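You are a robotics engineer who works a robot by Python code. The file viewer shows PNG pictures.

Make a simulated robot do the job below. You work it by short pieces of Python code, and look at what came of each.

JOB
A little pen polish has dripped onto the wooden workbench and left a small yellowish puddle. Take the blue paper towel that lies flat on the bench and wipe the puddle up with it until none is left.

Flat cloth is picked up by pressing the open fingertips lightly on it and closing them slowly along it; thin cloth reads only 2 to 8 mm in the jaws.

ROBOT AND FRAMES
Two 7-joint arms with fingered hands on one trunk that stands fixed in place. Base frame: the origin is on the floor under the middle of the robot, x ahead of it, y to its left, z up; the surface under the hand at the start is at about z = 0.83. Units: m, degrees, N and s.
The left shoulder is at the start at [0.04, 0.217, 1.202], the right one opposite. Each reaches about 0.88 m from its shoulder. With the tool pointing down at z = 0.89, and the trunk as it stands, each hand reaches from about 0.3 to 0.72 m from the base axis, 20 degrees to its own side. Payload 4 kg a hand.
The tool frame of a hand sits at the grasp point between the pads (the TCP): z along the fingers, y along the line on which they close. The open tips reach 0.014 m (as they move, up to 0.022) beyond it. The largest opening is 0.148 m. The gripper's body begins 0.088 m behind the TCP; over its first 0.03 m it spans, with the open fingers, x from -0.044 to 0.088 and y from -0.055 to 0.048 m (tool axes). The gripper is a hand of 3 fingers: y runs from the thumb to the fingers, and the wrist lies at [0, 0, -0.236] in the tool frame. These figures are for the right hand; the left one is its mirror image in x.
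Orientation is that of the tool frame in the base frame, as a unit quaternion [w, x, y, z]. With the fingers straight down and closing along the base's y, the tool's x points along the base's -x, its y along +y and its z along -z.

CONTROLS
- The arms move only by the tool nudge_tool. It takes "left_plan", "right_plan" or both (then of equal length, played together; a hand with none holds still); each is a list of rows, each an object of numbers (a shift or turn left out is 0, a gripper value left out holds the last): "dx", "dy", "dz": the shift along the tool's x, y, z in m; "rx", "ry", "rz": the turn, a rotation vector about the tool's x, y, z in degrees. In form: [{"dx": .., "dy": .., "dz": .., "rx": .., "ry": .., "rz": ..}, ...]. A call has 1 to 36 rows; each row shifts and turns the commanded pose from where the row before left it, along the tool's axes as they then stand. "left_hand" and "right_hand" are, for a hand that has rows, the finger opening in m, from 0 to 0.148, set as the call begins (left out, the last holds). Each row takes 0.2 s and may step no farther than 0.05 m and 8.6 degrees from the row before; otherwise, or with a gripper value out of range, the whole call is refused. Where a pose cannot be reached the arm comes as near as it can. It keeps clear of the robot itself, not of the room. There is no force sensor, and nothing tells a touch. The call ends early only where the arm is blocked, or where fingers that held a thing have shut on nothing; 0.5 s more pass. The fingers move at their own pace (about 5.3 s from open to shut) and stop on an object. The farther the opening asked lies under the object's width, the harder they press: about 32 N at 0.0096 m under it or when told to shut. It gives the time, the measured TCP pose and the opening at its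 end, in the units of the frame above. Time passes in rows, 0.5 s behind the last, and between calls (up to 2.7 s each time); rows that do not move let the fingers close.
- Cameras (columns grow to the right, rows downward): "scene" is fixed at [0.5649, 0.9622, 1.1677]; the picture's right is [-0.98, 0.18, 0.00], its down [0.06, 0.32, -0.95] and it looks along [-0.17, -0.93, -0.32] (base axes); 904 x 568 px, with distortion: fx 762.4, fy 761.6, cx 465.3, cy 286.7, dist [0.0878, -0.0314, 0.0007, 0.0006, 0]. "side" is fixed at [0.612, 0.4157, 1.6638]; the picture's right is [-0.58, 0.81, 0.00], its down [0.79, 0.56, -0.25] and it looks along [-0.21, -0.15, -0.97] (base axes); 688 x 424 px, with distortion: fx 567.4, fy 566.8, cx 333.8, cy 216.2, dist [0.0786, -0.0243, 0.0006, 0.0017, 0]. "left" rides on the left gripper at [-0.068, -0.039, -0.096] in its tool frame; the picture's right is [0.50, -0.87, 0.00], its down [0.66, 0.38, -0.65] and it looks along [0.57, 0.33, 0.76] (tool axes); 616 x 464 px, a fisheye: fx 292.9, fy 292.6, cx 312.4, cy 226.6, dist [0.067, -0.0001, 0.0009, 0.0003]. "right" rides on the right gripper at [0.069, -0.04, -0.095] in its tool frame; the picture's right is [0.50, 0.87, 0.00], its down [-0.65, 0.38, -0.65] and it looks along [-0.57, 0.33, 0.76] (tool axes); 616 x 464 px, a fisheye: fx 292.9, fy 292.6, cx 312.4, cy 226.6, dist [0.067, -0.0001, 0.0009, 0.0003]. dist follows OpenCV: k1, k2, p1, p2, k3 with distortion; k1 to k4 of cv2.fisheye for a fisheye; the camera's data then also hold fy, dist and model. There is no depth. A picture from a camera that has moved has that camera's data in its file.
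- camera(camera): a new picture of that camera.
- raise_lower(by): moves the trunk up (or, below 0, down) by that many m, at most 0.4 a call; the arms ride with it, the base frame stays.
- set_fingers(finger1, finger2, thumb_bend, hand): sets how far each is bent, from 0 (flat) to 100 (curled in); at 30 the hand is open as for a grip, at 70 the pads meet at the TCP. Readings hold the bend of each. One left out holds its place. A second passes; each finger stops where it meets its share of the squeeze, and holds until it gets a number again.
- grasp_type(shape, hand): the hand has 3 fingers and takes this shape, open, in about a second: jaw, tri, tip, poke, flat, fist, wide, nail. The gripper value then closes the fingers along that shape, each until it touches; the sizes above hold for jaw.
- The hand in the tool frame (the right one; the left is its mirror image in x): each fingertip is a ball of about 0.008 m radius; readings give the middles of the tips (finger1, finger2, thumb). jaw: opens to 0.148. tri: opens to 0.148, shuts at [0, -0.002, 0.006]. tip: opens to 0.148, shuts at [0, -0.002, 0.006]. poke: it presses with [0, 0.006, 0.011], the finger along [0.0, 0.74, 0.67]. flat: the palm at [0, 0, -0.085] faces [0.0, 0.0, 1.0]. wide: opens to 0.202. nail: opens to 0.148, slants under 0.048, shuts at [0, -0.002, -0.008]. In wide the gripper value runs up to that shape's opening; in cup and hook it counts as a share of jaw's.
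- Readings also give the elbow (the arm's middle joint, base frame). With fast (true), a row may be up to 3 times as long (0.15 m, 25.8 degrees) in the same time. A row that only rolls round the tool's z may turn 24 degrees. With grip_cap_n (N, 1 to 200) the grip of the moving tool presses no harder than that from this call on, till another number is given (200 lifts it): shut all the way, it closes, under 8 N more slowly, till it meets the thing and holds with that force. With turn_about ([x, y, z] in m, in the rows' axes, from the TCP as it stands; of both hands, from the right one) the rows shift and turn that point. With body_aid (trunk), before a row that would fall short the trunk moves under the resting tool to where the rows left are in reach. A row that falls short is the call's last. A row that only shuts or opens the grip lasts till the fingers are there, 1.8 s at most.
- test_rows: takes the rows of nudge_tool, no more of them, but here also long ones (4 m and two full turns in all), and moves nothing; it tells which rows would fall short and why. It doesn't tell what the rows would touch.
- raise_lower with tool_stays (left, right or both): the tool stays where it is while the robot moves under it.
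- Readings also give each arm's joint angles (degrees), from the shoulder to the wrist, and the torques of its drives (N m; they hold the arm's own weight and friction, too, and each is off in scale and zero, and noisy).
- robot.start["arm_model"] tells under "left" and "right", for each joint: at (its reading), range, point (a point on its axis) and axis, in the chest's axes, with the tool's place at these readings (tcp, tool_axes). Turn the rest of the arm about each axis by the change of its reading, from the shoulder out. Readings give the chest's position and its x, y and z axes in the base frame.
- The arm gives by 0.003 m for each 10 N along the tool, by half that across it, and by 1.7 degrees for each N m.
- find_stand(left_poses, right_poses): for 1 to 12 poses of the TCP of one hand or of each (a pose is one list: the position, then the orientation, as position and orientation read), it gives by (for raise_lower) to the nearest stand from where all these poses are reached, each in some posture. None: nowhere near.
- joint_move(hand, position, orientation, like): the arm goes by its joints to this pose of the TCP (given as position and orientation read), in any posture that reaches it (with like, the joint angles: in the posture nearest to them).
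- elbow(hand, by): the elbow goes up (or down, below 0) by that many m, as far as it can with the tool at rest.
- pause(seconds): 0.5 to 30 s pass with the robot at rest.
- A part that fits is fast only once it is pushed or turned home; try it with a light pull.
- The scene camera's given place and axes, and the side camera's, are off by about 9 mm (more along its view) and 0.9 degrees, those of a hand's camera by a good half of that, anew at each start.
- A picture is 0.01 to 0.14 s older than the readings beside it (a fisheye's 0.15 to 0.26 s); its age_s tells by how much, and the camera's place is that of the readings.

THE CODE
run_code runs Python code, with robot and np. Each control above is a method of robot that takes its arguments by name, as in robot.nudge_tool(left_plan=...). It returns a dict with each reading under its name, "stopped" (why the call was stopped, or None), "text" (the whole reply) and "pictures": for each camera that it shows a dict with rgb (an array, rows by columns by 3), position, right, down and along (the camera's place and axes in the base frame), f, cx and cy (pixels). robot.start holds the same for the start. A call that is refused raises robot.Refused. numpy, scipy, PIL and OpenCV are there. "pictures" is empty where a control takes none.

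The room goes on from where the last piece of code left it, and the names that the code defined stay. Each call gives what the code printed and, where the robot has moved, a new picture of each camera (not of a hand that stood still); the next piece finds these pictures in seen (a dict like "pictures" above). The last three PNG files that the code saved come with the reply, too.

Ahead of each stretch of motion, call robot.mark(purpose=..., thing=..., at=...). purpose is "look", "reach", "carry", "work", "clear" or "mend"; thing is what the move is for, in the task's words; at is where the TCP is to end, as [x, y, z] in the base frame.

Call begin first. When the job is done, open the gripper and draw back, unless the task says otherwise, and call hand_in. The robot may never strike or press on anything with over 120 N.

Request:
begin()

```text
The code runs in /workdir/runs/start0.
t: 0.0
left_position: [0.2819, 0.4036, 1.0258]
left_orientation: [-0.001, -0.001, 1.0, 0.0]
left_opening: 0.148
left_shape: jaw
left_bend: [30.0, 30.0, 30.0]
left_fingertips: [[-0.0707, 0.0405, 0.0059], [0.0705, 0.0417, 0.0059], [-0.0001, -0.0822, 0.0056]]
left_joint angles: [0.7, 91.8, 12.2, 136.1, -120.8, 120.6, -84.2]
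left_joint torques: [3.99, 16.53, 5.41, -1.01, -0.05, 0.03, -0.03]
left_elbow: [0.0694, 0.5804, 1.2172]
right_position: [0.4453, 0.0825, 1.0887]
right_orientation: [0.0, 0.0, 1.0, 0.001]
right_opening: 0.1481
right_shape: jaw
right_bend: [30.0, 30.0, 30.0]
right_fingertips: [[0.0704, 0.0408, 0.0056], [-0.0717, 0.0409, 0.0061], [0.0009, -0.0819, 0.0061]]
right_joint angles: [99.3, 0.4, -78.9, 86.3, -126.5, 126.9, 132.6]
right_joint torques: [19.93, 0.72, 6.32, 0.08, -0.03, -0.05, 0.21]
right_elbow: [0.4, -0.1881, 1.2647]
trunk travel left (down, up): [-0.372, 0.133]
chest position: [0.0053, 0.0028, 1.2011]
chest axes: [[1.0, 0.0, -0.0036], [0.0, 1.0, -0.0023], [0.0036, 0.0023, 1.0]]
at 0 s; pictures: scene, right, left, side
```

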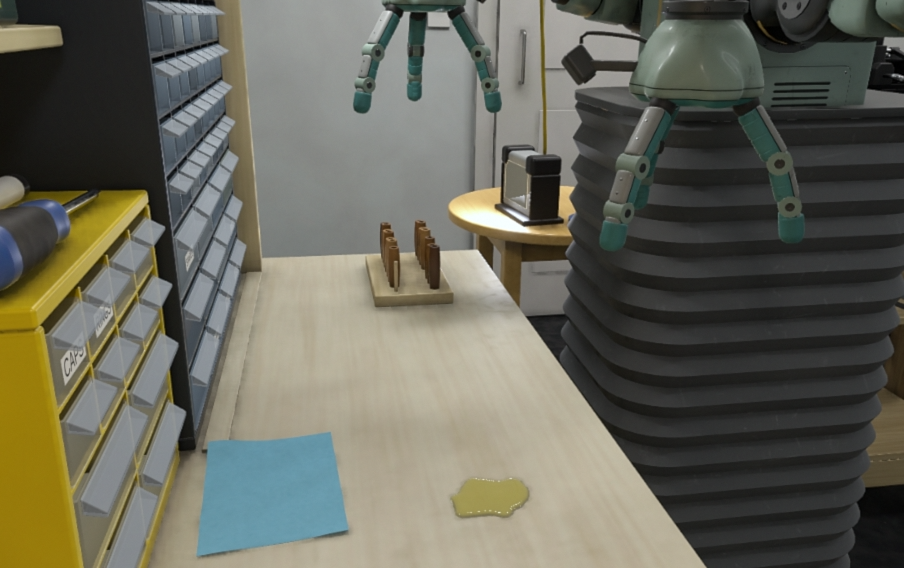

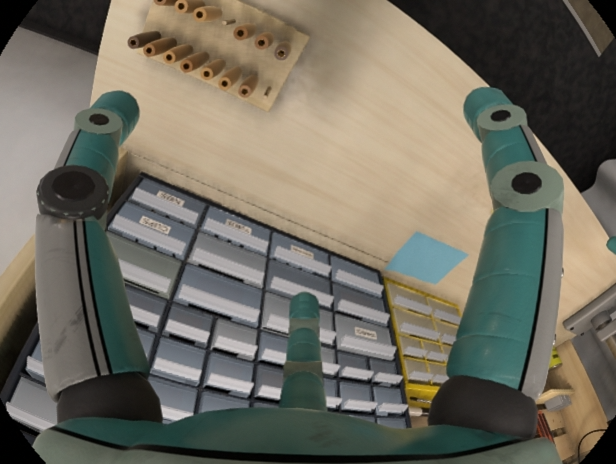

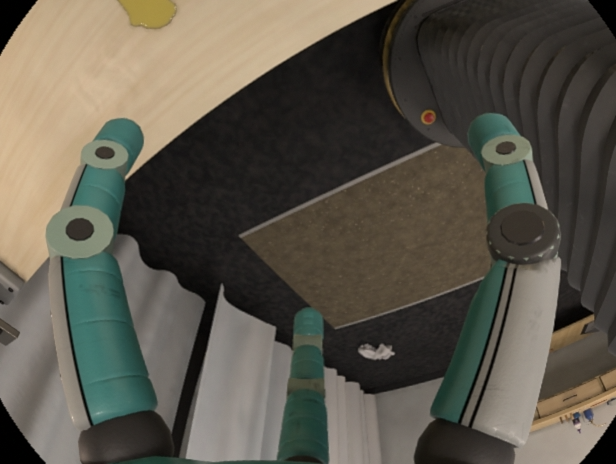

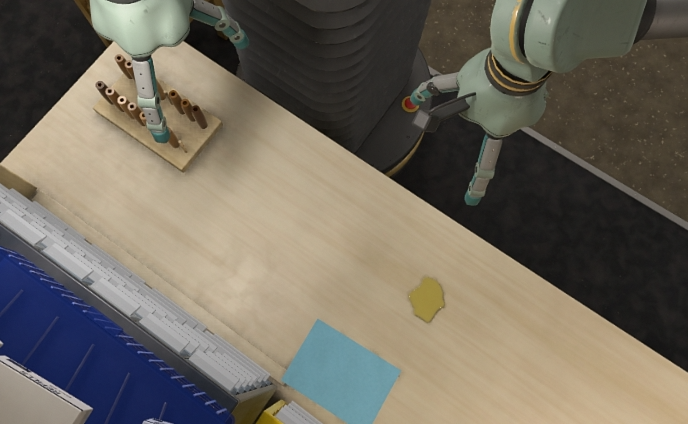

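```python
import cv2, json
from PIL import Image
S=robot.start
print(S.keys())
for k,p in S['pictures'].items():
    print(k,{a:b for a,b in p.items() if a!='rgb'})
print(S['arm_model'])
for k,p in S['pictures'].items():
    im=Image.fromarray(p['rgb']); im.resize((im.width*2,im.height*2),Image.LANCZOS).save(f's_{k}.png')
```

```text
dict_keys(['stopped', 'text', 't', 'left_position', 'left_orientation', 'left_opening', 'left_shape', 'left_bend', 'left_fingertips', 'left_joint angles', 'left_joint torques', 'left_elbow', 'right_position', 'right_orientation', 'right_opening', 'right_shape', 'right_bend', 'right_fingertips', 'right_joint angles', 'right_joint torques', 'right_elbow', 'trunk travel left (down, up)', 'chest position', 'chest axes', 'pictures', 'arm_model'])
scene {'position': array([0.5649, 0.9622, 1.1677]), 'right': array([-0.983 ,  0.1835,  0.    ]), 'down': array([ 0.0593,  0.3175, -0.9464]), 'along': array([-0.1736, -0.9303, -0.323 ]), 'f': 762.4, 'cx': 465.3, 'cy': 286.7, 'fy': 761.6, 'dist': array([ 0.0878, -0.0314,  0.0007,  0.0006,  0.    ]), 'model': 'radial', 'age_s': 0.128}
right {'position': array([0.3761, 0.0428, 1.1836]), 'right': array([-5.00e-01,  8.66e-01,  1.00e-04]), 'down': array([0.6557, 0.3786, 0.6533]), 'along': array([ 0.5657,  0.3267, -0.7571]), 'f': 292.9, 'cx': 312.4, 'cy': 226.6, 'fy': 292.6, 'dist': array([ 0.067 , -0.0001,  0.0009,  0.0003]), 'model': 'fisheye', 'age_s': 0.18}
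left {'position': array([0.35  , 0.3641, 1.1191]), 'right': array([-0.4993, -0.8664,  0.001 ]), 'down': array([-0.6552,  0.3784,  0.6539]), 'along': array([-0.5669,  0.3259, -0.7567]), 'f': 292.9, 'cx': 312.4, 'cy': 226.6, 'fy': 292.6, 'dist': array([ 0.067 , -0.0001,  0.0009,  0.0003]), 'model': 'fisheye', 'age_s': 0.227}
side {'position': array([0.612 , 0.4157, 1.6638]), 'right': array([-0.581 ,  0.8139,  0.    ]), 'down': array([ 0.7875,  0.5622, -0.2524]), 'along': array([-0.2054, -0.1467, -0.9676]), 'f': 567.4, 'cx': 333.8, 'cy': 216.2, 'fy': 566.8, 'dist': array([ 0.0786, -0.0243,  0.0006,  0.0017,  0.    ]), 'model': 'radial', 'age_s': 0.116}
{'left': {'at': [0.72, 91.8, 12.22, 136.11, -120.78, 120.62, -84.22], 'range': [[-66.0, 170.0], [-23.0, 147.0], [-147.0, 147.0], [2.0, 144.0], [-164.0, 164.0], [-164.0, 164.0], [-172.0, 172.0]], 'point': [[0.0357, 0.1437, 0.0013], [0.0357, 0.2138, 0.0014], [0.0356, 0.3233, 0.0051], [0.0648, 0.5786, 0.0206], [0.1459, 0.5348, 0.038], [0.2735, 0.3978, 0.0632], [0.2738, 0.398, 0.0082]], 'axis': [[0.0, -1.0, -0.0023], [0.9999, 0.0, 0.0162], [0.0005, -0.9994, -0.0337], [0.2274, 0.0329, -0.9732], [-0.6755, 0.7252, -0.1333], [0.0832, 0.8598, 0.5038], [-0.0061, -0.0036, 1.0]], 'slides': [False, False, False, False, False, False, False], 'tcp': [0.2749, 0.3987, -0.1724], 'tool_axes': [[-1.0, -0.0011, -0.0062], [-0.0011, 1.0, 0.0036], [0.0061, 0.0036, -1.0]]}, 'right': {'at': [99.25, 0.43, -78.87, 86.27, -126.48, 126.92, 132.57], 'range': [[-66.0, 170.0], [-23.0, 147.0], [-147.0, 147.0], [2.0, 144.0], [-164.0, 164.0], [-164.0, 164.0], [-172.0, 172.0]], 'point': [[0.0357, -0.1492, 0.0006], [0.0357, -0.2193, 0.0005], [0.1438, -0.2202, 0.0185], [0.3952, -0.1927, 0.0663], [0.4284, -0.1079, 0.089], [0.4359, 0.0768, 0.1275], [0.4362, 0.077, 0.0725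]], 'axis': [[0.0, -1.0, -0.0023], [0.1643, 0.0023, -0.9864], [0.9864, -0.0079, 0.1643], [-0.1627, -0.1952, 0.9672], [0.0398, 0.9781, 0.2041], [-0.5827, 0.6397, -0.5013], [0.006, 0.0037, -1.0]], 'slides': [False, False, False, False, False, False, False], 'tcp': [0.4373, 0.0777, -0.1081], 'tool_axes': [[-1.0, 0.0001, -0.006], [0.0001, 1.0, 0.0037], [0.006, 0.0037, -1.0]]}}
at 0 s; pictures: s_right.png, s_left.png, s_side.png
```

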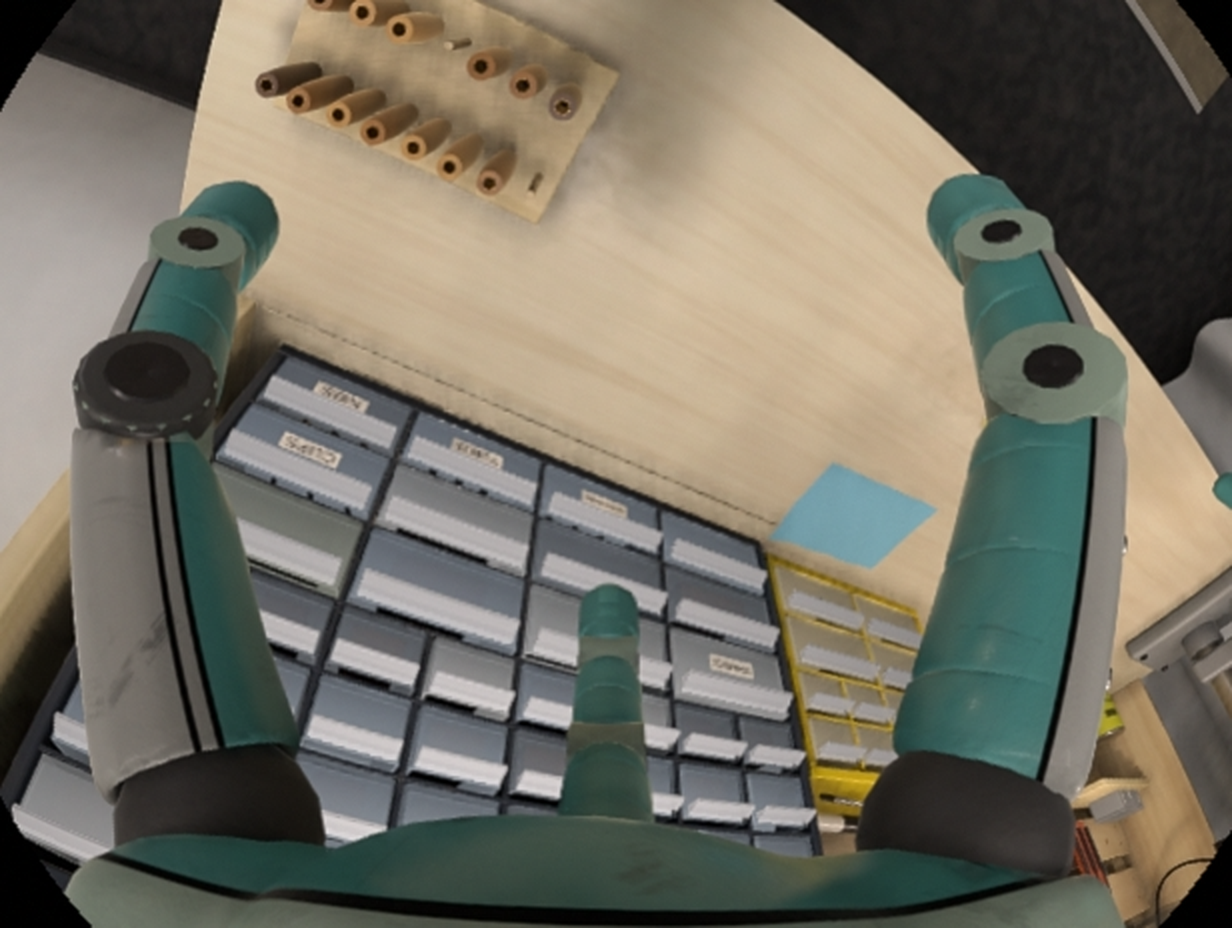

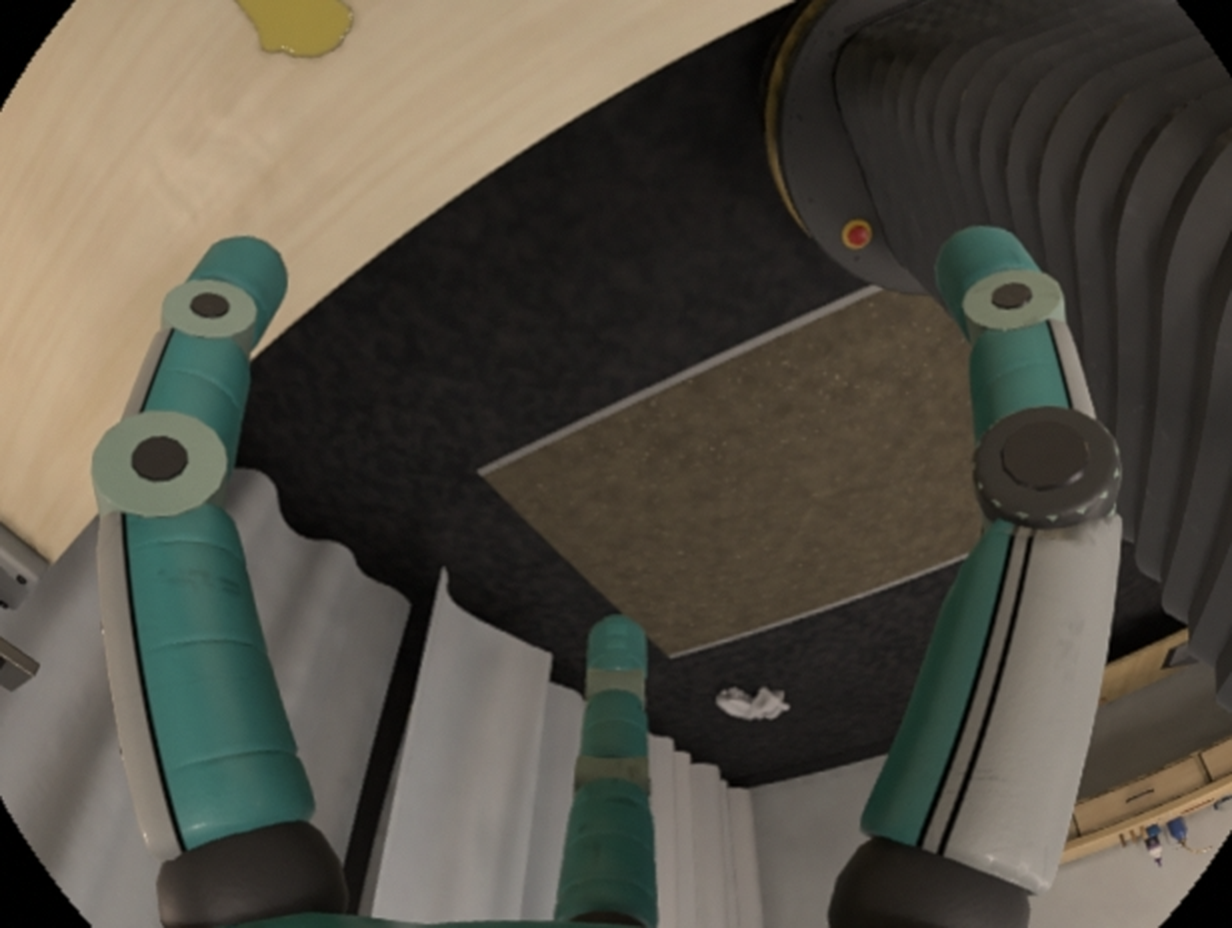

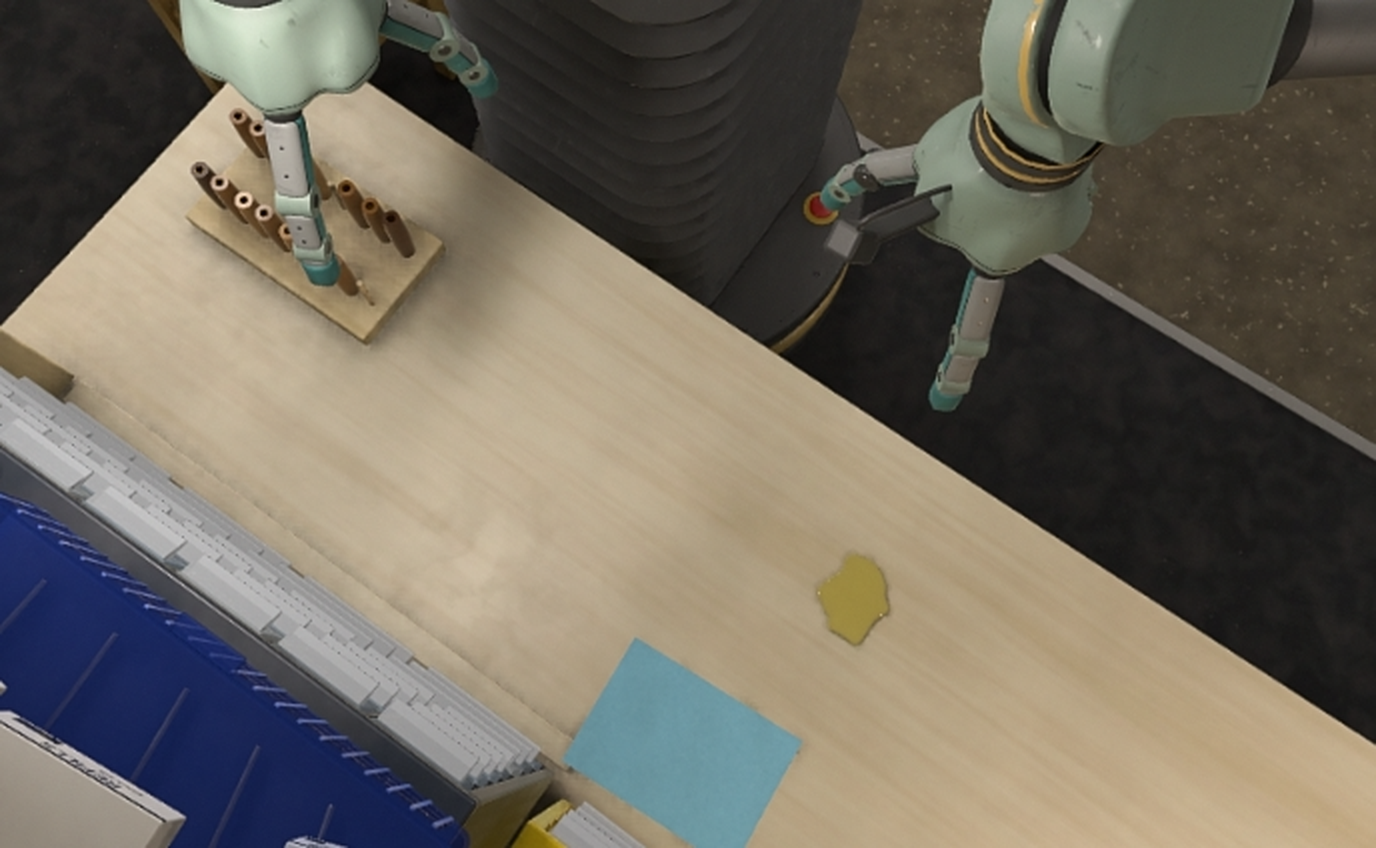

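View /workdir/runs/start0/s_scene.png

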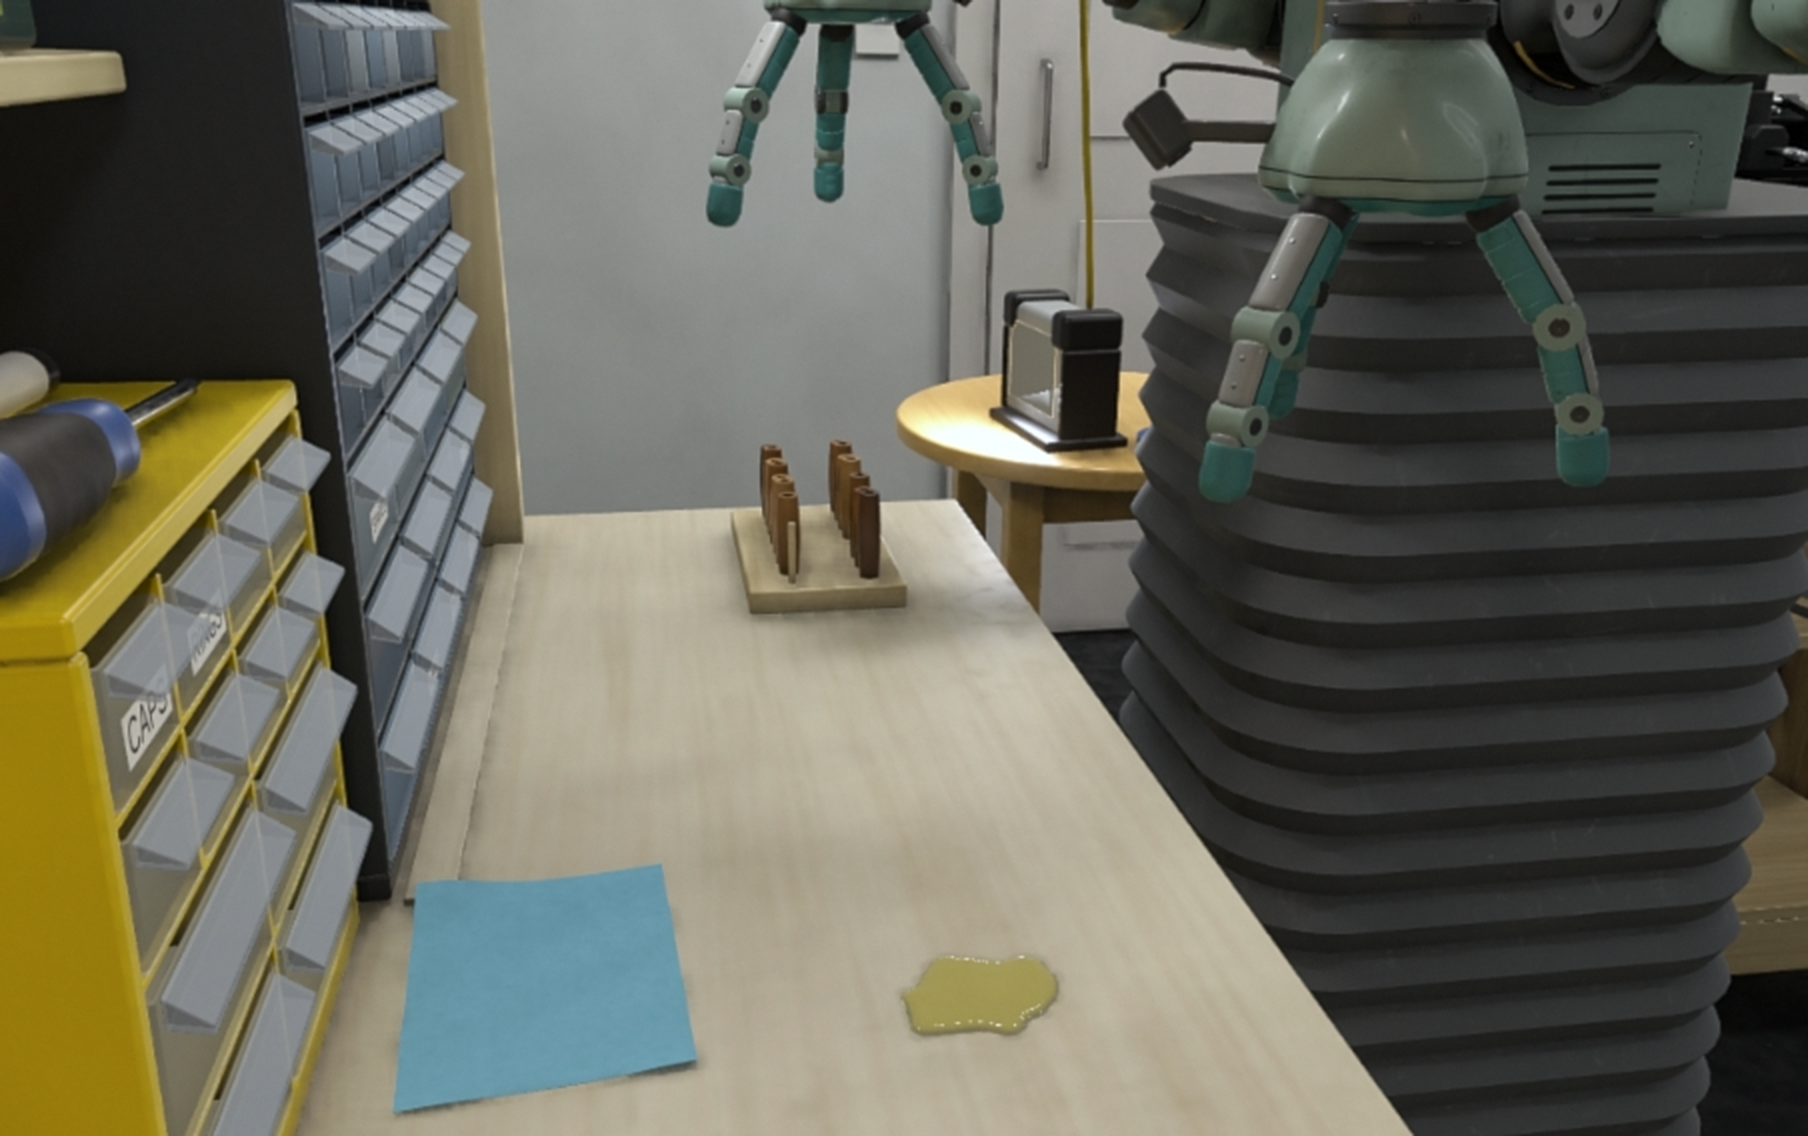

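```python
from scipy.spatial.transform import Rotation as Rot
def ray(p,uv):
    K=np.array([[p['f'],0,p['cx']],[0,p['fy'],p['cy']],[0,0,1]])
    pts=np.array(uv,float).reshape(-1,1,2)
    if p['model']=='fisheye': n=cv2.fisheye.undistortPoints(pts,K,np.array(p['dist']))
    else: n=cv2.undistortPoints(pts,K,np.array(p['dist']))
    n=n.reshape(-1,2)
    d=n[:,:1]*p['right']+n[:,1:]*p['down']+p['along']
    return d/np.linalg.norm(d,axis=1,keepdims=True)
def onz(p,uv,z):
    d=ray(p,uv); o=np.array(p['position'])
    return o+d*((z-o[2])/d[:,2:3])
def proj(p,X):
    X=np.array(X,float).reshape(-1,3)-p['position']
    C=np.stack([X@p['right'],X@p['down'],X@p['along']],1)
    K=np.array([[p['f'],0,p['cx']],[0,p['fy'],p['cy']],[0,0,1]])
    if p['model']=='fisheye': u,_=cv2.fisheye.projectPoints(C.reshape(-1,1,3),np.zeros(3),np.zeros(3),K,np.array(p['dist']))
    else: u,_=cv2.projectPoints(C.reshape(-1,1,3),np.zeros(3),np.zeros(3),K,np.array(p['dist']))
    return u.reshape(-1,2)
def tri(obs):
    A=np.zeros((3,3));b=np.zeros(3);L=[]
    for p,uv in obs:
        d=ray(p,uv)[0];M=np.eye(3)-np.outer(d,d);A+=M;b+=M@p['position'];L.append((M,p['position']))
    X=np.linalg.solve(A,b)
    return X,[round(float(np.linalg.norm(M@(X-o))),4) for M,o in L]
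np.set_printoptions(precision=4,suppress=True)
P0=S['pictures']
sc,sd,rc,lc=P0['scene'],P0['side'],P0['right'],P0['left']
h=lambda x,y:[(x-.5)/2,(y-.5)/2]
cor={'A':(h(662,864),h(636,638),h(833,463)),'B':(h(696,1062),h(801,743),h(936,510)),'C':(h(416,883),h(564,762),h(772,539)),'D':(h(394,1111),None,h(872,568))}
for k,(a,b,c) in cor.items():
    obs=[(p,u) for p,u in ((sc,a),(sd,b),(rc,c)) if u]
    print(k,tri(obs),[onz(p,u,.83)[0] for p,u in obs])
print('puddle',tri([(sc,h(980,993)),(sd,h(855,598))]),onz(sc,h(980,993),.83),onz(sd,h(855,598),.83))
print(tri([(sc,h(901,996)),(sd,h(857,647))]))
print('rack',tri([(sc,h(906,606)),(sd,h(445,249)),(rc,h(620,72))]))
# finger tips check
for hand in ('left','right'):
    R=Rot.from_quat(np.roll(S[hand+'_orientation'],-1))
    T=R.apply(S[hand+'_fingertips'])+S[hand+'_position']
    print(hand,T, proj(sc,T)*2+.5, proj(sd,T)*2+.5, proj(P0[hand],T)*2+.5)
print('yellow top corner',tri([(sc,h(291,381)),(sd,h(566,800))]))
print('yellow bottom', onz(sc,[h(358,905),h(290,1130)],.83), 'black',onz(sc,[h(390,897)],.83),'strip',onz(sc,[h(405,903),h(460,877),h(521,548)],.83))
print('edge',onz(sc,[h(1410,1130),h(960,502)],.83),onz(sd,[h(1370,745),h(375,85)],.83))
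```

```text
A (array([0.5702, 0.357 , 0.8267]), [0.004, 0.0038, 0.0055]) [array([0.5717, 0.3554, 0.83  ]), array([0.5734, 0.3595, 0.83  ]), array([0.5623, 0.3511, 0.83  ])]
B (array([0.5613, 0.4953, 0.8253]), [0.0028, 0.0034, 0.0045]) [array([0.5623, 0.4973, 0.83  ]), array([0.5645, 0.4965, 0.83  ]), array([0.5539, 0.4865, 0.83  ])]
C (array([0.6689, 0.3672, 0.8339]), [0.0054, 0.003, 0.007]) [array([0.6745, 0.3509, 0.83  ]), array([0.6718, 0.3685, 0.83  ]), array([0.6631, 0.3671, 0.83  ])]
D (array([0.6579, 0.5013, 0.8256]), [0.0052, 0.0052]) [array([0.6619, 0.5031, 0.83  ]), array([0.6481, 0.4935, 0.83  ])]
puddle (array([0.4557, 0.4726, 0.8277]), [0.0011, 0.0011]) [[0.4553 0.4758 0.83  ]] [[0.4572 0.4723 0.83  ]]
(array([0.488 , 0.4913, 0.8432]), [0.0002, 0.0002])
rack (array([0.4091, 0.0547, 0.8285]), [0.0041, 0.0061, 0.0079])
left [[0.3525 0.4442 1.0198]
 [0.2113 0.4452 1.02  ]
 [0.2822 0.3214 1.0202]] [[1238.4946  473.9717]
 [1594.6652  455.0864]
 [1286.1244  395.6817]] [[ 963.7223  389.2644]
 [1089.9328  209.1904]
 [ 854.4293  189.5921]] [[264.0189 268.7392]
 [621.88   633.6055]
 [987.825  267.5609]]
right [[0.3749 0.1233 1.0832]
 [0.517  0.1234 1.0827]
 [0.4444 0.0006 1.0824]] [[990.9776 214.25  ]
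 [730.4502 219.8306]
 [836.9001 197.7247]] [[492.8319  75.1611]
 [334.0961 264.0095]
 [247.0887  50.293 ]] [[979.9033 272.7894]
 [623.2647 631.9268]
 [269.1995 266.1157]]
yellow top corner (array([0.6783, 0.3948, 1.0562]), [0.0089, 0.0089])
yellow bottom [[0.6955 0.3645 0.83  ]
 [0.6936 0.5059 0.83  ]] black [[0.6836 0.3605 0.83  ]] strip [[ 0.6768  0.3668  0.83  ]
 [ 0.6568  0.3494  0.83  ]
 [ 0.662  -0.1212  0.83  ]]
edge [[ 0.3327  0.5745  0.83  ]
 [ 0.3283 -0.1805  0.83  ]] [[ 0.3354  0.811   0.83  ]
 [ 0.335  -0.0763  0.83  ]]
at 0 s; pictures: none, as the robot has not moved
```

```python
def crop(p,x0,y0,x1,y1,s,name=None):
    im=Image.fromarray(p['rgb']).crop((x0,y0,x1,y1)).resize(((x1-x0)*s,(y1-y0)*s),Image.BICUBIC)
    if name: im.save(name)
    return im
crop(sd,200,260,460,424,5,'a.png')
crop(rc,350,210,510,430,5,'b.png')
crop(sc,120,380,560,568,3,'c.png')
def Rq(q): return Rot.from_quat(np.roll(q,-1))
def qR(R): return np.roll(R.as_quat(),1)
Rdown=Rq([0,0,1,0])
def Ryaw(a): return Rot.from_euler('z',a,degrees=True)*Rdown
def rows_from(p0,R0,poses):
    rows=[];p=np.array(p0,float);R=R0
    for p1,R1 in poses:
        d=R.inv().apply(np.array(p1)-p); r=(R.inv()*R1).as_rotvec(degrees=True)
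        rows.append(dict(dx=float(d[0]),dy=float(d[1]),dz=float(d[2]),rx=float(r[0]),ry=float(r[1]),rz=float(r[2])))
        p=np.array(p1,float);R=R1
    return rows
p0=np.array(S['left_position']);R0=Rq(S['left_orientation'])
for yaw in (-150,-120,-90,-60,90,120,150):
    r=robot.test_rows(left_plan=rows_from(p0,R0,[([.58,.43,.93],Ryaw(yaw)),([.61,.43,.84],Ryaw(yaw)),([.58,.43,.9],Ryaw(yaw)),([.456,.473,.84],Ryaw(yaw)),([.40,.473,.84],Ryaw(yaw))]))
    print(yaw,r['text'])
for u in ([62,30],[62,45],[0,52]):
    d=ray(sc,u)[0]
    for y in (.36,.45,.55): print(u,sc['position']+d*(y-sc['position'][1])/d[1])
```

```text
-150 left hand would fall short: row 1, 2, 3, 4, 5 (row 1: joint 7 at its end (1 is at the shoulder); short by 0.126 m and 60.0 degrees; another posture of the arm reaches the last pose; with body_aid the robot looks for a place from which the rows are in reach)
left fingertips at the last pose, as now bent (base frame): [[0.358, 0.401, 0.834], [0.481, 0.472, 0.834], [0.358, 0.543, 0.834]]
-120 left hand would fall short: row 1, 2, 3, 4, 5 (row 1: joint 7 at its end (1 is at the shoulder); short by 0.089 m and 35.0 degrees; another posture of the arm reaches the last pose; with body_aid the robot looks for a place from which the rows are in reach)
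left fingertips at the last pose, as now bent (base frame): [[0.399, 0.39, 0.834], [0.47, 0.513, 0.834], [0.328, 0.513, 0.834]]
-90 left hand would fall short: row 1, 2, 3, 4 (row 1: joint 1, 7 at its end (1 is at the shoulder); short by 0.039 m and 11.0 degrees; another posture of the arm reaches the last pose; with body_aid the robot looks for a place from which the rows are in reach)
left fingertips at the last pose, as now bent (base frame): [[0.44, 0.401, 0.834], [0.44, 0.543, 0.834], [0.317, 0.472, 0.834]]
-60 left hand would fall short: row 2, 3 (row 2: joint 1, 2 at its end (1 is at the shoulder); short by 0.09 m and 0.0 degrees; another posture of the arm reaches the last pose; with body_aid the robot looks for a place from which the rows are in reach)
left fingertips at the last pose, as now bent (base frame): [[0.47, 0.431, 0.834], [0.399, 0.554, 0.834], [0.328, 0.431, 0.834]]
90 left hand would fall short: row 2, 3 (row 2: joint 1, 2 at its end (1 is at the shoulder); short by 0.091 m and 0.0 degrees; another posture of the arm reaches the last pose; with body_aid the robot looks for a place from which the rows are in reach)
left fingertips at the last pose, as now bent (base frame): [[0.358, 0.543, 0.834], [0.358, 0.401, 0.834], [0.481, 0.472, 0.834]]
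120 left hand would fall short: row 2, 3 (row 2: joint 1, 2 at its end (1 is at the shoulder); short by 0.092 m and 0.0 degrees; another posture of the arm reaches the last pose; with body_aid the robot looks for a place from which the rows are in reach)
left fingertips at the last pose, as now bent (base frame): [[0.328, 0.513, 0.834], [0.399, 0.39, 0.834], [0.47, 0.513, 0.834]]
150 left hand would fall short: row 2, 3 (row 2: joint 1, 2 at its end (1 is at the shoulder); short by 0.09 m and 0.0 degrees; another posture of the arm reaches the last pose; with body_aid the robot looks for a place from which the rows are in reach)
left fingertips at the last pose, as now bent (base frame): [[0.317, 0.472, 0.834], [0.44, 0.401, 0.834], [0.44, 0.543, 0.834]]
[62, 30] [0.732  0.36   1.1612]
[62, 30] [0.707  0.45   1.1621]
[62, 30] [0.6793 0.55   1.1632]
[62, 45] [0.7337 0.36   1.1515]
[62, 45] [0.7085 0.45   1.1539]
[62, 45] [0.6804 0.55   1.1566]
[0, 52] [0.7723 0.36   1.1465]
[0, 52] [0.7413 0.45   1.1497]
[0, 52] [0.7069 0.55   1.1532]
at 0 s; pictures: scene, side, a.png, b.png, c.png
```

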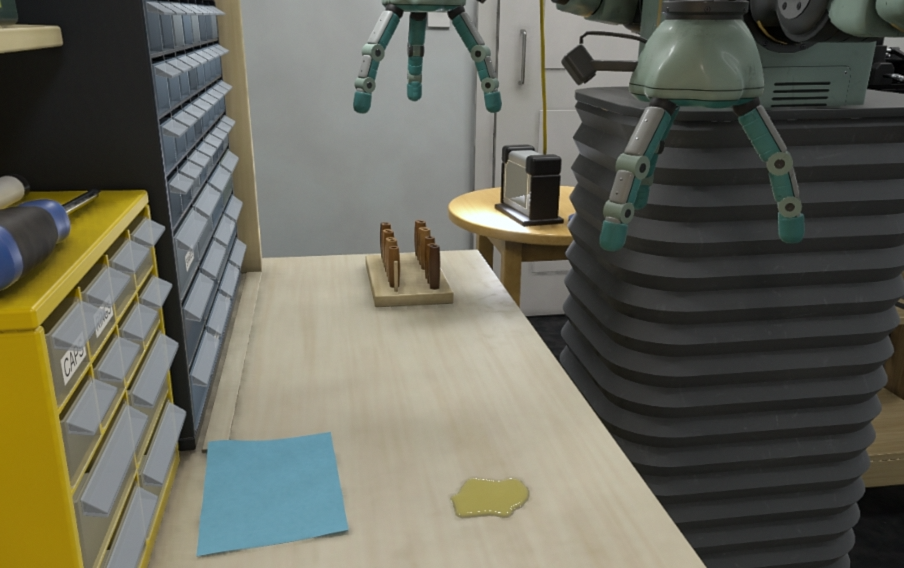

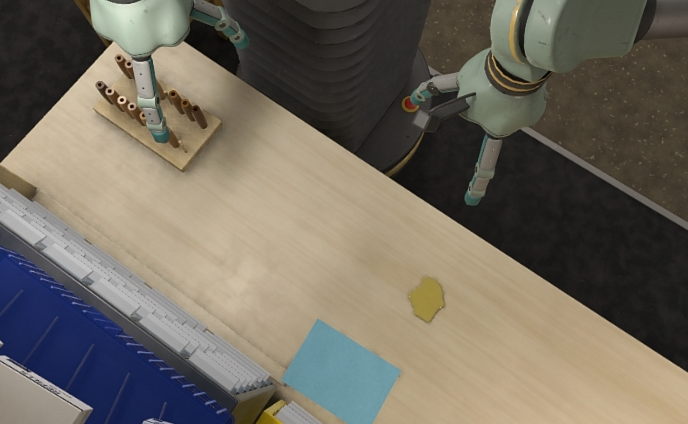

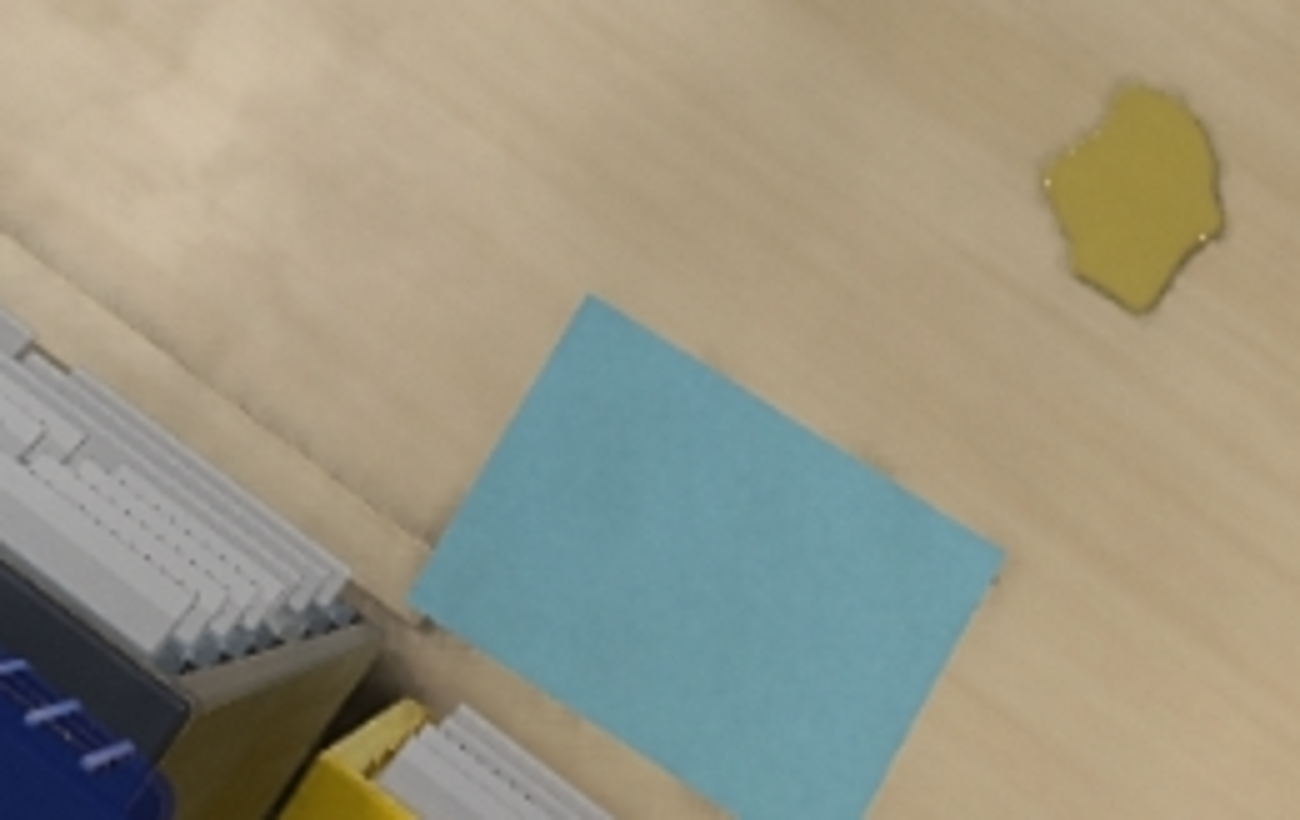

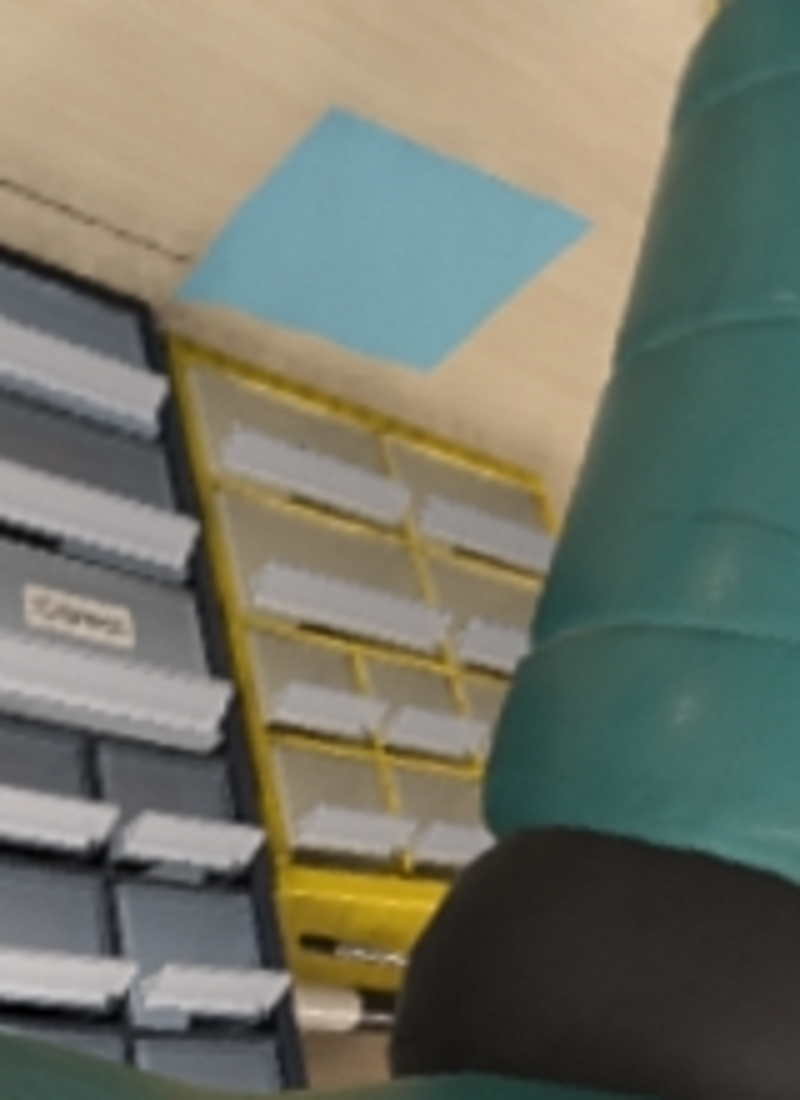

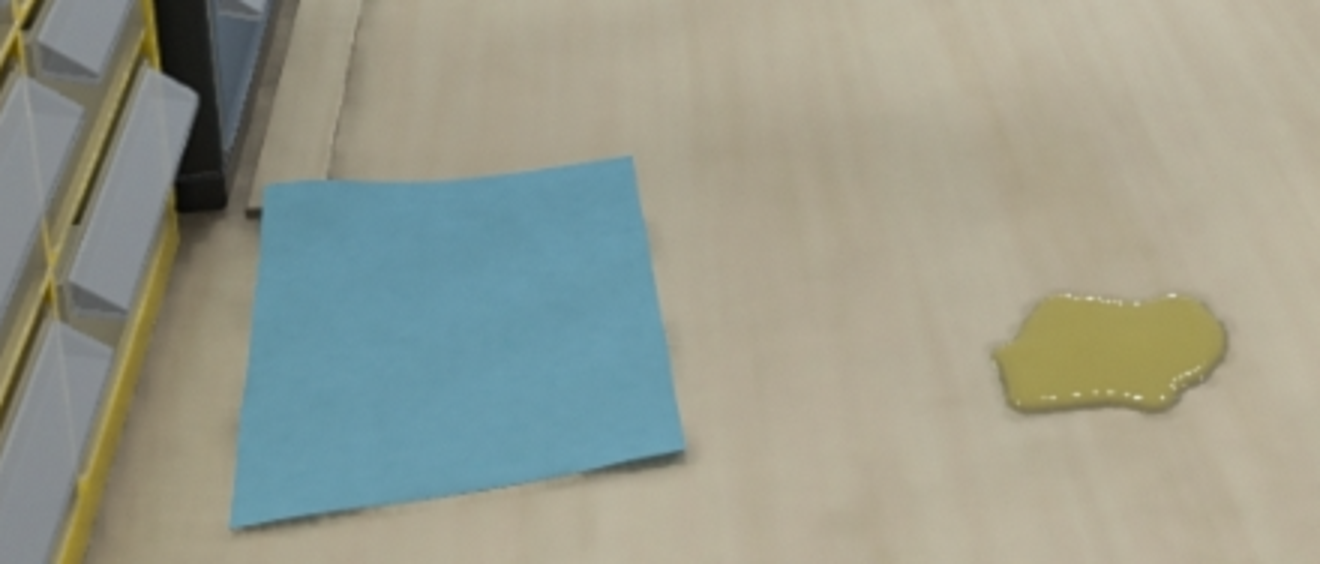

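```python
from scipy.optimize import least_squares
AM=S['arm_model']['left']
CP=np.array(S['chest position']);CA=np.array(S['chest axes'])
def fk(q,AM=AM,dz=0):
    R=np.eye(3);t=np.zeros(3);pts=[]
    for i in range(7):
        p=np.array(AM['point'][i]);a=np.array(AM['axis'][i]);a=a/np.linalg.norm(a)
        pts.append(R@p+t)
        Ri=Rot.from_rotvec(a*np.radians(q[i]-AM['at'][i])).as_matrix()
        t=R@(p-Ri@p)+t;R=R@Ri
    tcp=R@np.array(AM['tcp'])+t;Rt=R@np.array(AM['tool_axes']).T
    c=CP+[0,0,dz]
    return CA.T@tcp+c,Rot.from_matrix(CA.T@Rt),np.array(pts)@CA+c
print(fk(AM['at'])[0],fk(AM['at'])[1].as_quat(),fk(AM['at'])[2])
rng=np.array(AM['range'])
def ik(p,R,q0,dz=0,w=1e-5):
    def f(q):
        a,b,_=fk(q,dz=dz)
        return np.r_[a-p,.3*(R.inv()*b).as_rotvec(),w*(q-q0)]
    s=least_squares(f,np.clip(q0,rng[:,0]+.1,rng[:,1]-.1),bounds=(rng[:,0],rng[:,1]))
    return s.x,np.linalg.norm(s.fun[:6])
for dz in (0,-.08):
  q=np.array(AM['at'])
  for s in np.linspace(0,1,11):
    q,e=ik(p0+(np.array([.61,.43,.84])-p0)*s,Ryaw(150*s),q,dz=dz)
    print(dz,round(s,1),q.round(0),round(e,4),fk(q,dz=dz)[2][3])
for yaw in (-90,120,150,180):
    print(yaw,robot.find_stand(left_poses=[[.61,.43,.84,*map(float,qR(Ryaw(yaw)))],[.41,.47,.84,*map(float,qR(Ryaw(yaw)))]])['text'])
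```

```text
[0.2796 0.4011 1.0268] [-0.0006  1.      0.0007  0.0013] [[0.041  0.1465 1.2019]
 [0.041  0.2166 1.2019]
 [0.0409 0.3261 1.2053]
 [0.0702 0.5814 1.2201]
 [0.1513 0.5377 1.2373]
 [0.279  0.4007 1.2624]
 [0.2791 0.4008 1.2074]]
0 0.0 [   0.   92.   12.  135. -121.  120.  -85.] 0.0 [0.0703 0.5814 1.221 ]
0 0.1 [ -19.  100.   20.  130. -113.  102.  -64.] 0.0 [0.0924 0.5739 1.2652]
0 0.2 [ -32.  106.   26.  124. -110.   92.  -46.] 0.0 [0.1231 0.5643 1.2835]
0 0.3 [ -42.  110.   30.  118. -107.   85.  -31.] 0.0 [0.1551 0.5534 1.2904]
0 0.4 [ -50.  115.   34.  111. -104.   80.  -17.] 0.0 [0.1866 0.5412 1.2899]
0 0.5 [ -58.  119.   38.  103. -101.   76.   -4.] 0.0 [0.2169 0.5274 1.2839]
0 0.6 [-65. 123.  41.  94. -97.  73.   8.] 0.0 [0.2459 0.5118 1.2735]
0 0.7 [-66. 132.  33.  85. -84.  64.  18.] 0.0 [0.2837 0.4791 1.2825]
0 0.8 [-66. 147.  11.  75. -48.  50.  18.] 0.0017 [0.3357 0.4106 1.3008]
0 0.9 [-66. 147.  11.  75. -48.  46.  34.] 0.0338 [0.3357 0.4107 1.3008]
0 1.0 [-66. 147.  11.  75. -47.  43.  50.] 0.0662 [0.3356 0.4107 1.3008]
-0.08 0.0 [   2.  102.   20.  130. -109.  123.  -89.] 0.0 [0.0661 0.5723 1.2065]
-0.08 0.1 [ -10.  105.   25.  126. -107.  113.  -71.] 0.0 [0.0868 0.5663 1.2214]
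-0.08 0.2 [ -21.  108.   28.  121. -105.  105.  -55.] 0.0 [0.112  0.5588 1.2323]
-0.08 0.3 [ -31.  112.   32.  116. -103.   98.  -39.] 0.0 [0.1398 0.5497 1.2383]
-0.08 0.4 [ -39.  115.   35.  109. -101.   92.  -24.] 0.0 [0.169  0.5391 1.2397]
-0.08 0.5 [-47. 119.  38. 103. -99.  88. -11.] 0.0 [0.1985 0.5269 1.2368]
-0.08 0.6 [-54. 123.  41.  95. -97.  85.   2.] 0.0 [0.2279 0.5128 1.2297]
-0.08 0.7 [-60. 127.  43.  86. -94.  82.  14.] 0.0 [0.2569 0.4963 1.2189]
-0.08 0.8 [-66. 132.  43.  76. -89.  80.  24.] 0.0 [0.2864 0.4749 1.2075]
-0.08 0.9 [-66. 144.  25.  65. -64.  69.  30.] 0.0 [0.3277 0.4227 1.2198]
-0.08 1.0 [-66. 147.  18.  64. -54.  62.  43.] 0.026 [0.3371 0.4076 1.2225]
-90 by: -0.1
120 by: -0.1
150 by: -0.1
180 by: -0.1
at 0 s; pictures: scene, side
```

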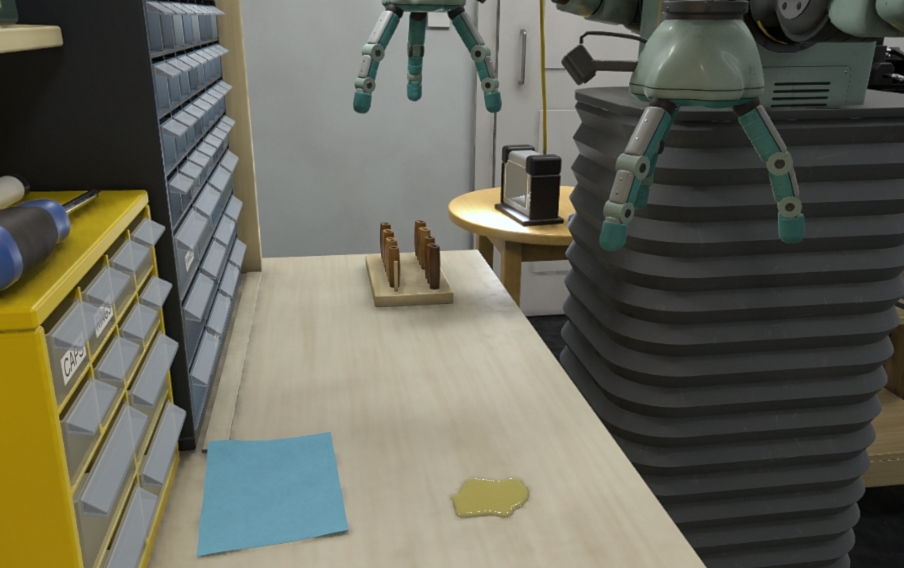

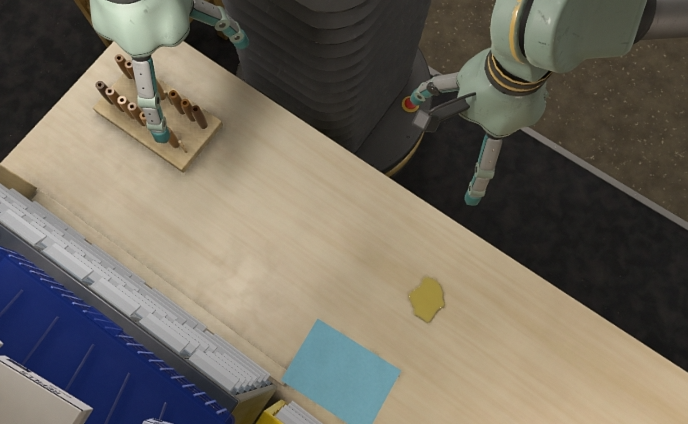

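```python
for dz in (0,-.05,-.1):
  for yaw in (-90,150,180):
    q,e=ik(np.array([.61,.43,.838]),Ryaw(yaw),np.array([70,40,-60,50,-100,90,0.]),dz=dz)
    print(dz,yaw,q.round(0),round(e,4),fk(q,dz=dz)[2][3])
    q,e=ik(np.array([.42,.47,.84]),Ryaw(yaw),q,dz=dz)
    print('    ',q.round(0),round(e,4),fk(q,dz=dz)[2][3])
    q,e=ik(np.array([.55,.43,.94-dz]),Ryaw(yaw),q,dz=0)
    print('    ',q.round(0),round(e,4),fk(q,dz=0)[2][3])
```

```text
0 -90 [  68.   37.  -61.   43. -146.  106.  149.] 0.0 [0.3322 0.414  1.0991]
     [  45.   71.  -55.   98. -136.  101.  172.] 0.0 [0.1556 0.5528 1.1117]
     [  74.   53.  -67.   74. -143.  120.  158.] 0.0 [0.2786 0.4902 1.1473]
0 150 [  74.   38.  -80.   43. -128.   97.   35.] 0.0 [0.3351 0.4203 1.1225]
     [  63.   73.  -79.   98. -127.   91.   58.] 0.0 [0.1642 0.5572 1.1462]
     [  84.   54.  -85.   74. -128.  109.   45.] 0.0 [0.2783 0.495  1.1797]
0 180 [  73.   38.  -76.   43. -132.   99.   64.] 0.0 [0.3343 0.4196 1.1178]
     [  60.   73.  -75.   98. -128.   93.   87.] 0.0 [0.1626 0.5569 1.1409]
     [  82.   54.  -82.   74. -131.  111.   74.] 0.0 [0.2782 0.4946 1.1742]
-0.05 -90 [  72.   39.  -61.   48. -149.  114.  147.] 0.0 [0.3306 0.4261 1.0709]
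     [  52.   73.  -56.  101. -136.  109.  170.] 0.0 [0.155  0.5582 1.0838]
     [  81.   53.  -70.   74. -144.  126.  154.] 0.0 [0.282  0.4915 1.176 ]
-0.05 150 [  79.   41.  -81.   48. -129.  103.   35.] 0.0 [0.3319 0.4334 1.0995]
     [  71.   75.  -80.  101. -127.   99.   55.] 0.0 [0.1593 0.5617 1.1163]
     [  91.   54.  -86.   74. -129.  115.   41.] 0.0 [0.279  0.4953 1.2066]
-0.05 180 [  77.   41.  -77.   48. -133.  105.   63.] 0.0 [0.3314 0.4326 1.0939]
     [  67.   75.  -76.  101. -128.  100.   84.] 0.0 [0.1584 0.5614 1.111 ]
     [  89.   54.  -83.   74. -132.  117.   70.] 0.0 [0.2794 0.495  1.2008]
-0.1 -90 [  77.   40.  -62.   51. -151.  121.  145.] 0.0 [0.3319 0.4327 1.0469]
     [  59.   74.  -56.  102. -137.  118.  166.] 0.0 [0.1568 0.5608 1.0526]
     [  89.   53.  -73.   72. -145.  133.  150.] 0.0 [0.2861 0.4891 1.2054]
-0.1 150 [  85.   42.  -83.   50. -130.  109.   33.] 0.0 [0.3308 0.4396 1.0777]
     [  79.   76.  -82.  102. -127.  107.   52.] 0.0 [0.157  0.5638 1.0845]
     [  98.   53.  -89.   72. -130.  122.   37.] 0.0 [0.2807 0.4919 1.2345]
-0.1 180 [  83.   42.  -79.   51. -134.  111.   62.] 0.0 [0.3308 0.439  1.0717]
     [  76.   76.  -77.  102. -129.  109.   81.] 0.0 [0.1568 0.5636 1.0793]
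     [  96.   53.  -86.   72. -132.  124.   66.] 0.0 [0.2815 0.4918 1.229 ]
at 0 s; pictures: none, as the robot has not moved
```

```python
print('top corner',tri([(sc,[145.5,190.5]),(sd,[264,410])]))
print('low handle',tri([(sc,[186,412]),(sd,[292,400.6])]))
print('top handle',tri([(sc,[165,227.5]),(sd,[284.6,404.6])]))
print('base corner',tri([(sc,[179,457]),(sd,[282.5,399.5]),(rc,[384,277])]))
def bez(P,s):
    P=[np.array(p,float) for p in P]
    while len(P)>1: P=[a+(b-a)*s for a,b in zip(P[:-1],P[1:])]
    return P[0]
def ease(s): return s*s*(3-2*s)
N=22
def approach(ctrl):
    out=[]
    for i in range(1,N+1):
        s=i/N; e=.5*s+.5*ease(s)
        out.append((bez(ctrl,e),Ryaw(150*e)))
    return out
for ctrl in ([p0,[.29,.41,.92],[.56,.43,.92]],[p0,[.28,.40,.91],[.33,.41,.93],[.56,.43,.92]]):
    path=approach(ctrl)
    r=robot.test_rows(left_plan=rows_from(p0,R0,path+[([.61,.43,.87],Ryaw(150)),([.615,.43,.835],Ryaw(150)),([.55,.43,.9],Ryaw(150)),([.40,.47,.84],Ryaw(150))]))
    print(r['text'])
    q=np.array(AM['at'])
    for p,R in path:
        q,e=ik(p,R,q)
    print(q.round(0),e)
```

```text
top corner (array([0.6891, 0.3836, 1.0542]), [0.0006, 0.0006])
low handle (array([0.6797, 0.3971, 0.8827]), [0.0002, 0.0002])
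top handle (array([0.6761, 0.3968, 1.0298]), [0.0014, 0.0014])
base corner (array([0.6894, 0.3823, 0.8309]), [0.0051, 0.0024, 0.0058])
left hand would fall short: row 23, 24, 25 (row 23: joint 1, 2 at its end (1 is at the shoulder); short by 0.056 m and 0.0 degrees; another posture of the arm reaches the last pose; with body_aid the robot looks for a place from which the rows are in reach)
left fingertips at the last pose, as now bent (base frame): [[0.317, 0.469, 0.834], [0.44, 0.398, 0.834], [0.44, 0.54, 0.834]]
[-66. 141.  25.  70. -67.  65.  49.] 2.12527578368296e-06
every row is in reach
left fingertips at the last pose, as now bent (base frame): [[0.317, 0.469, 0.834], [0.44, 0.398, 0.834], [0.44, 0.54, 0.834]]
[  63.   46.  -46.   70. -164.  132.   25.] 3.4885201645151415e-07
at 0 s; pictures: scene, side
```

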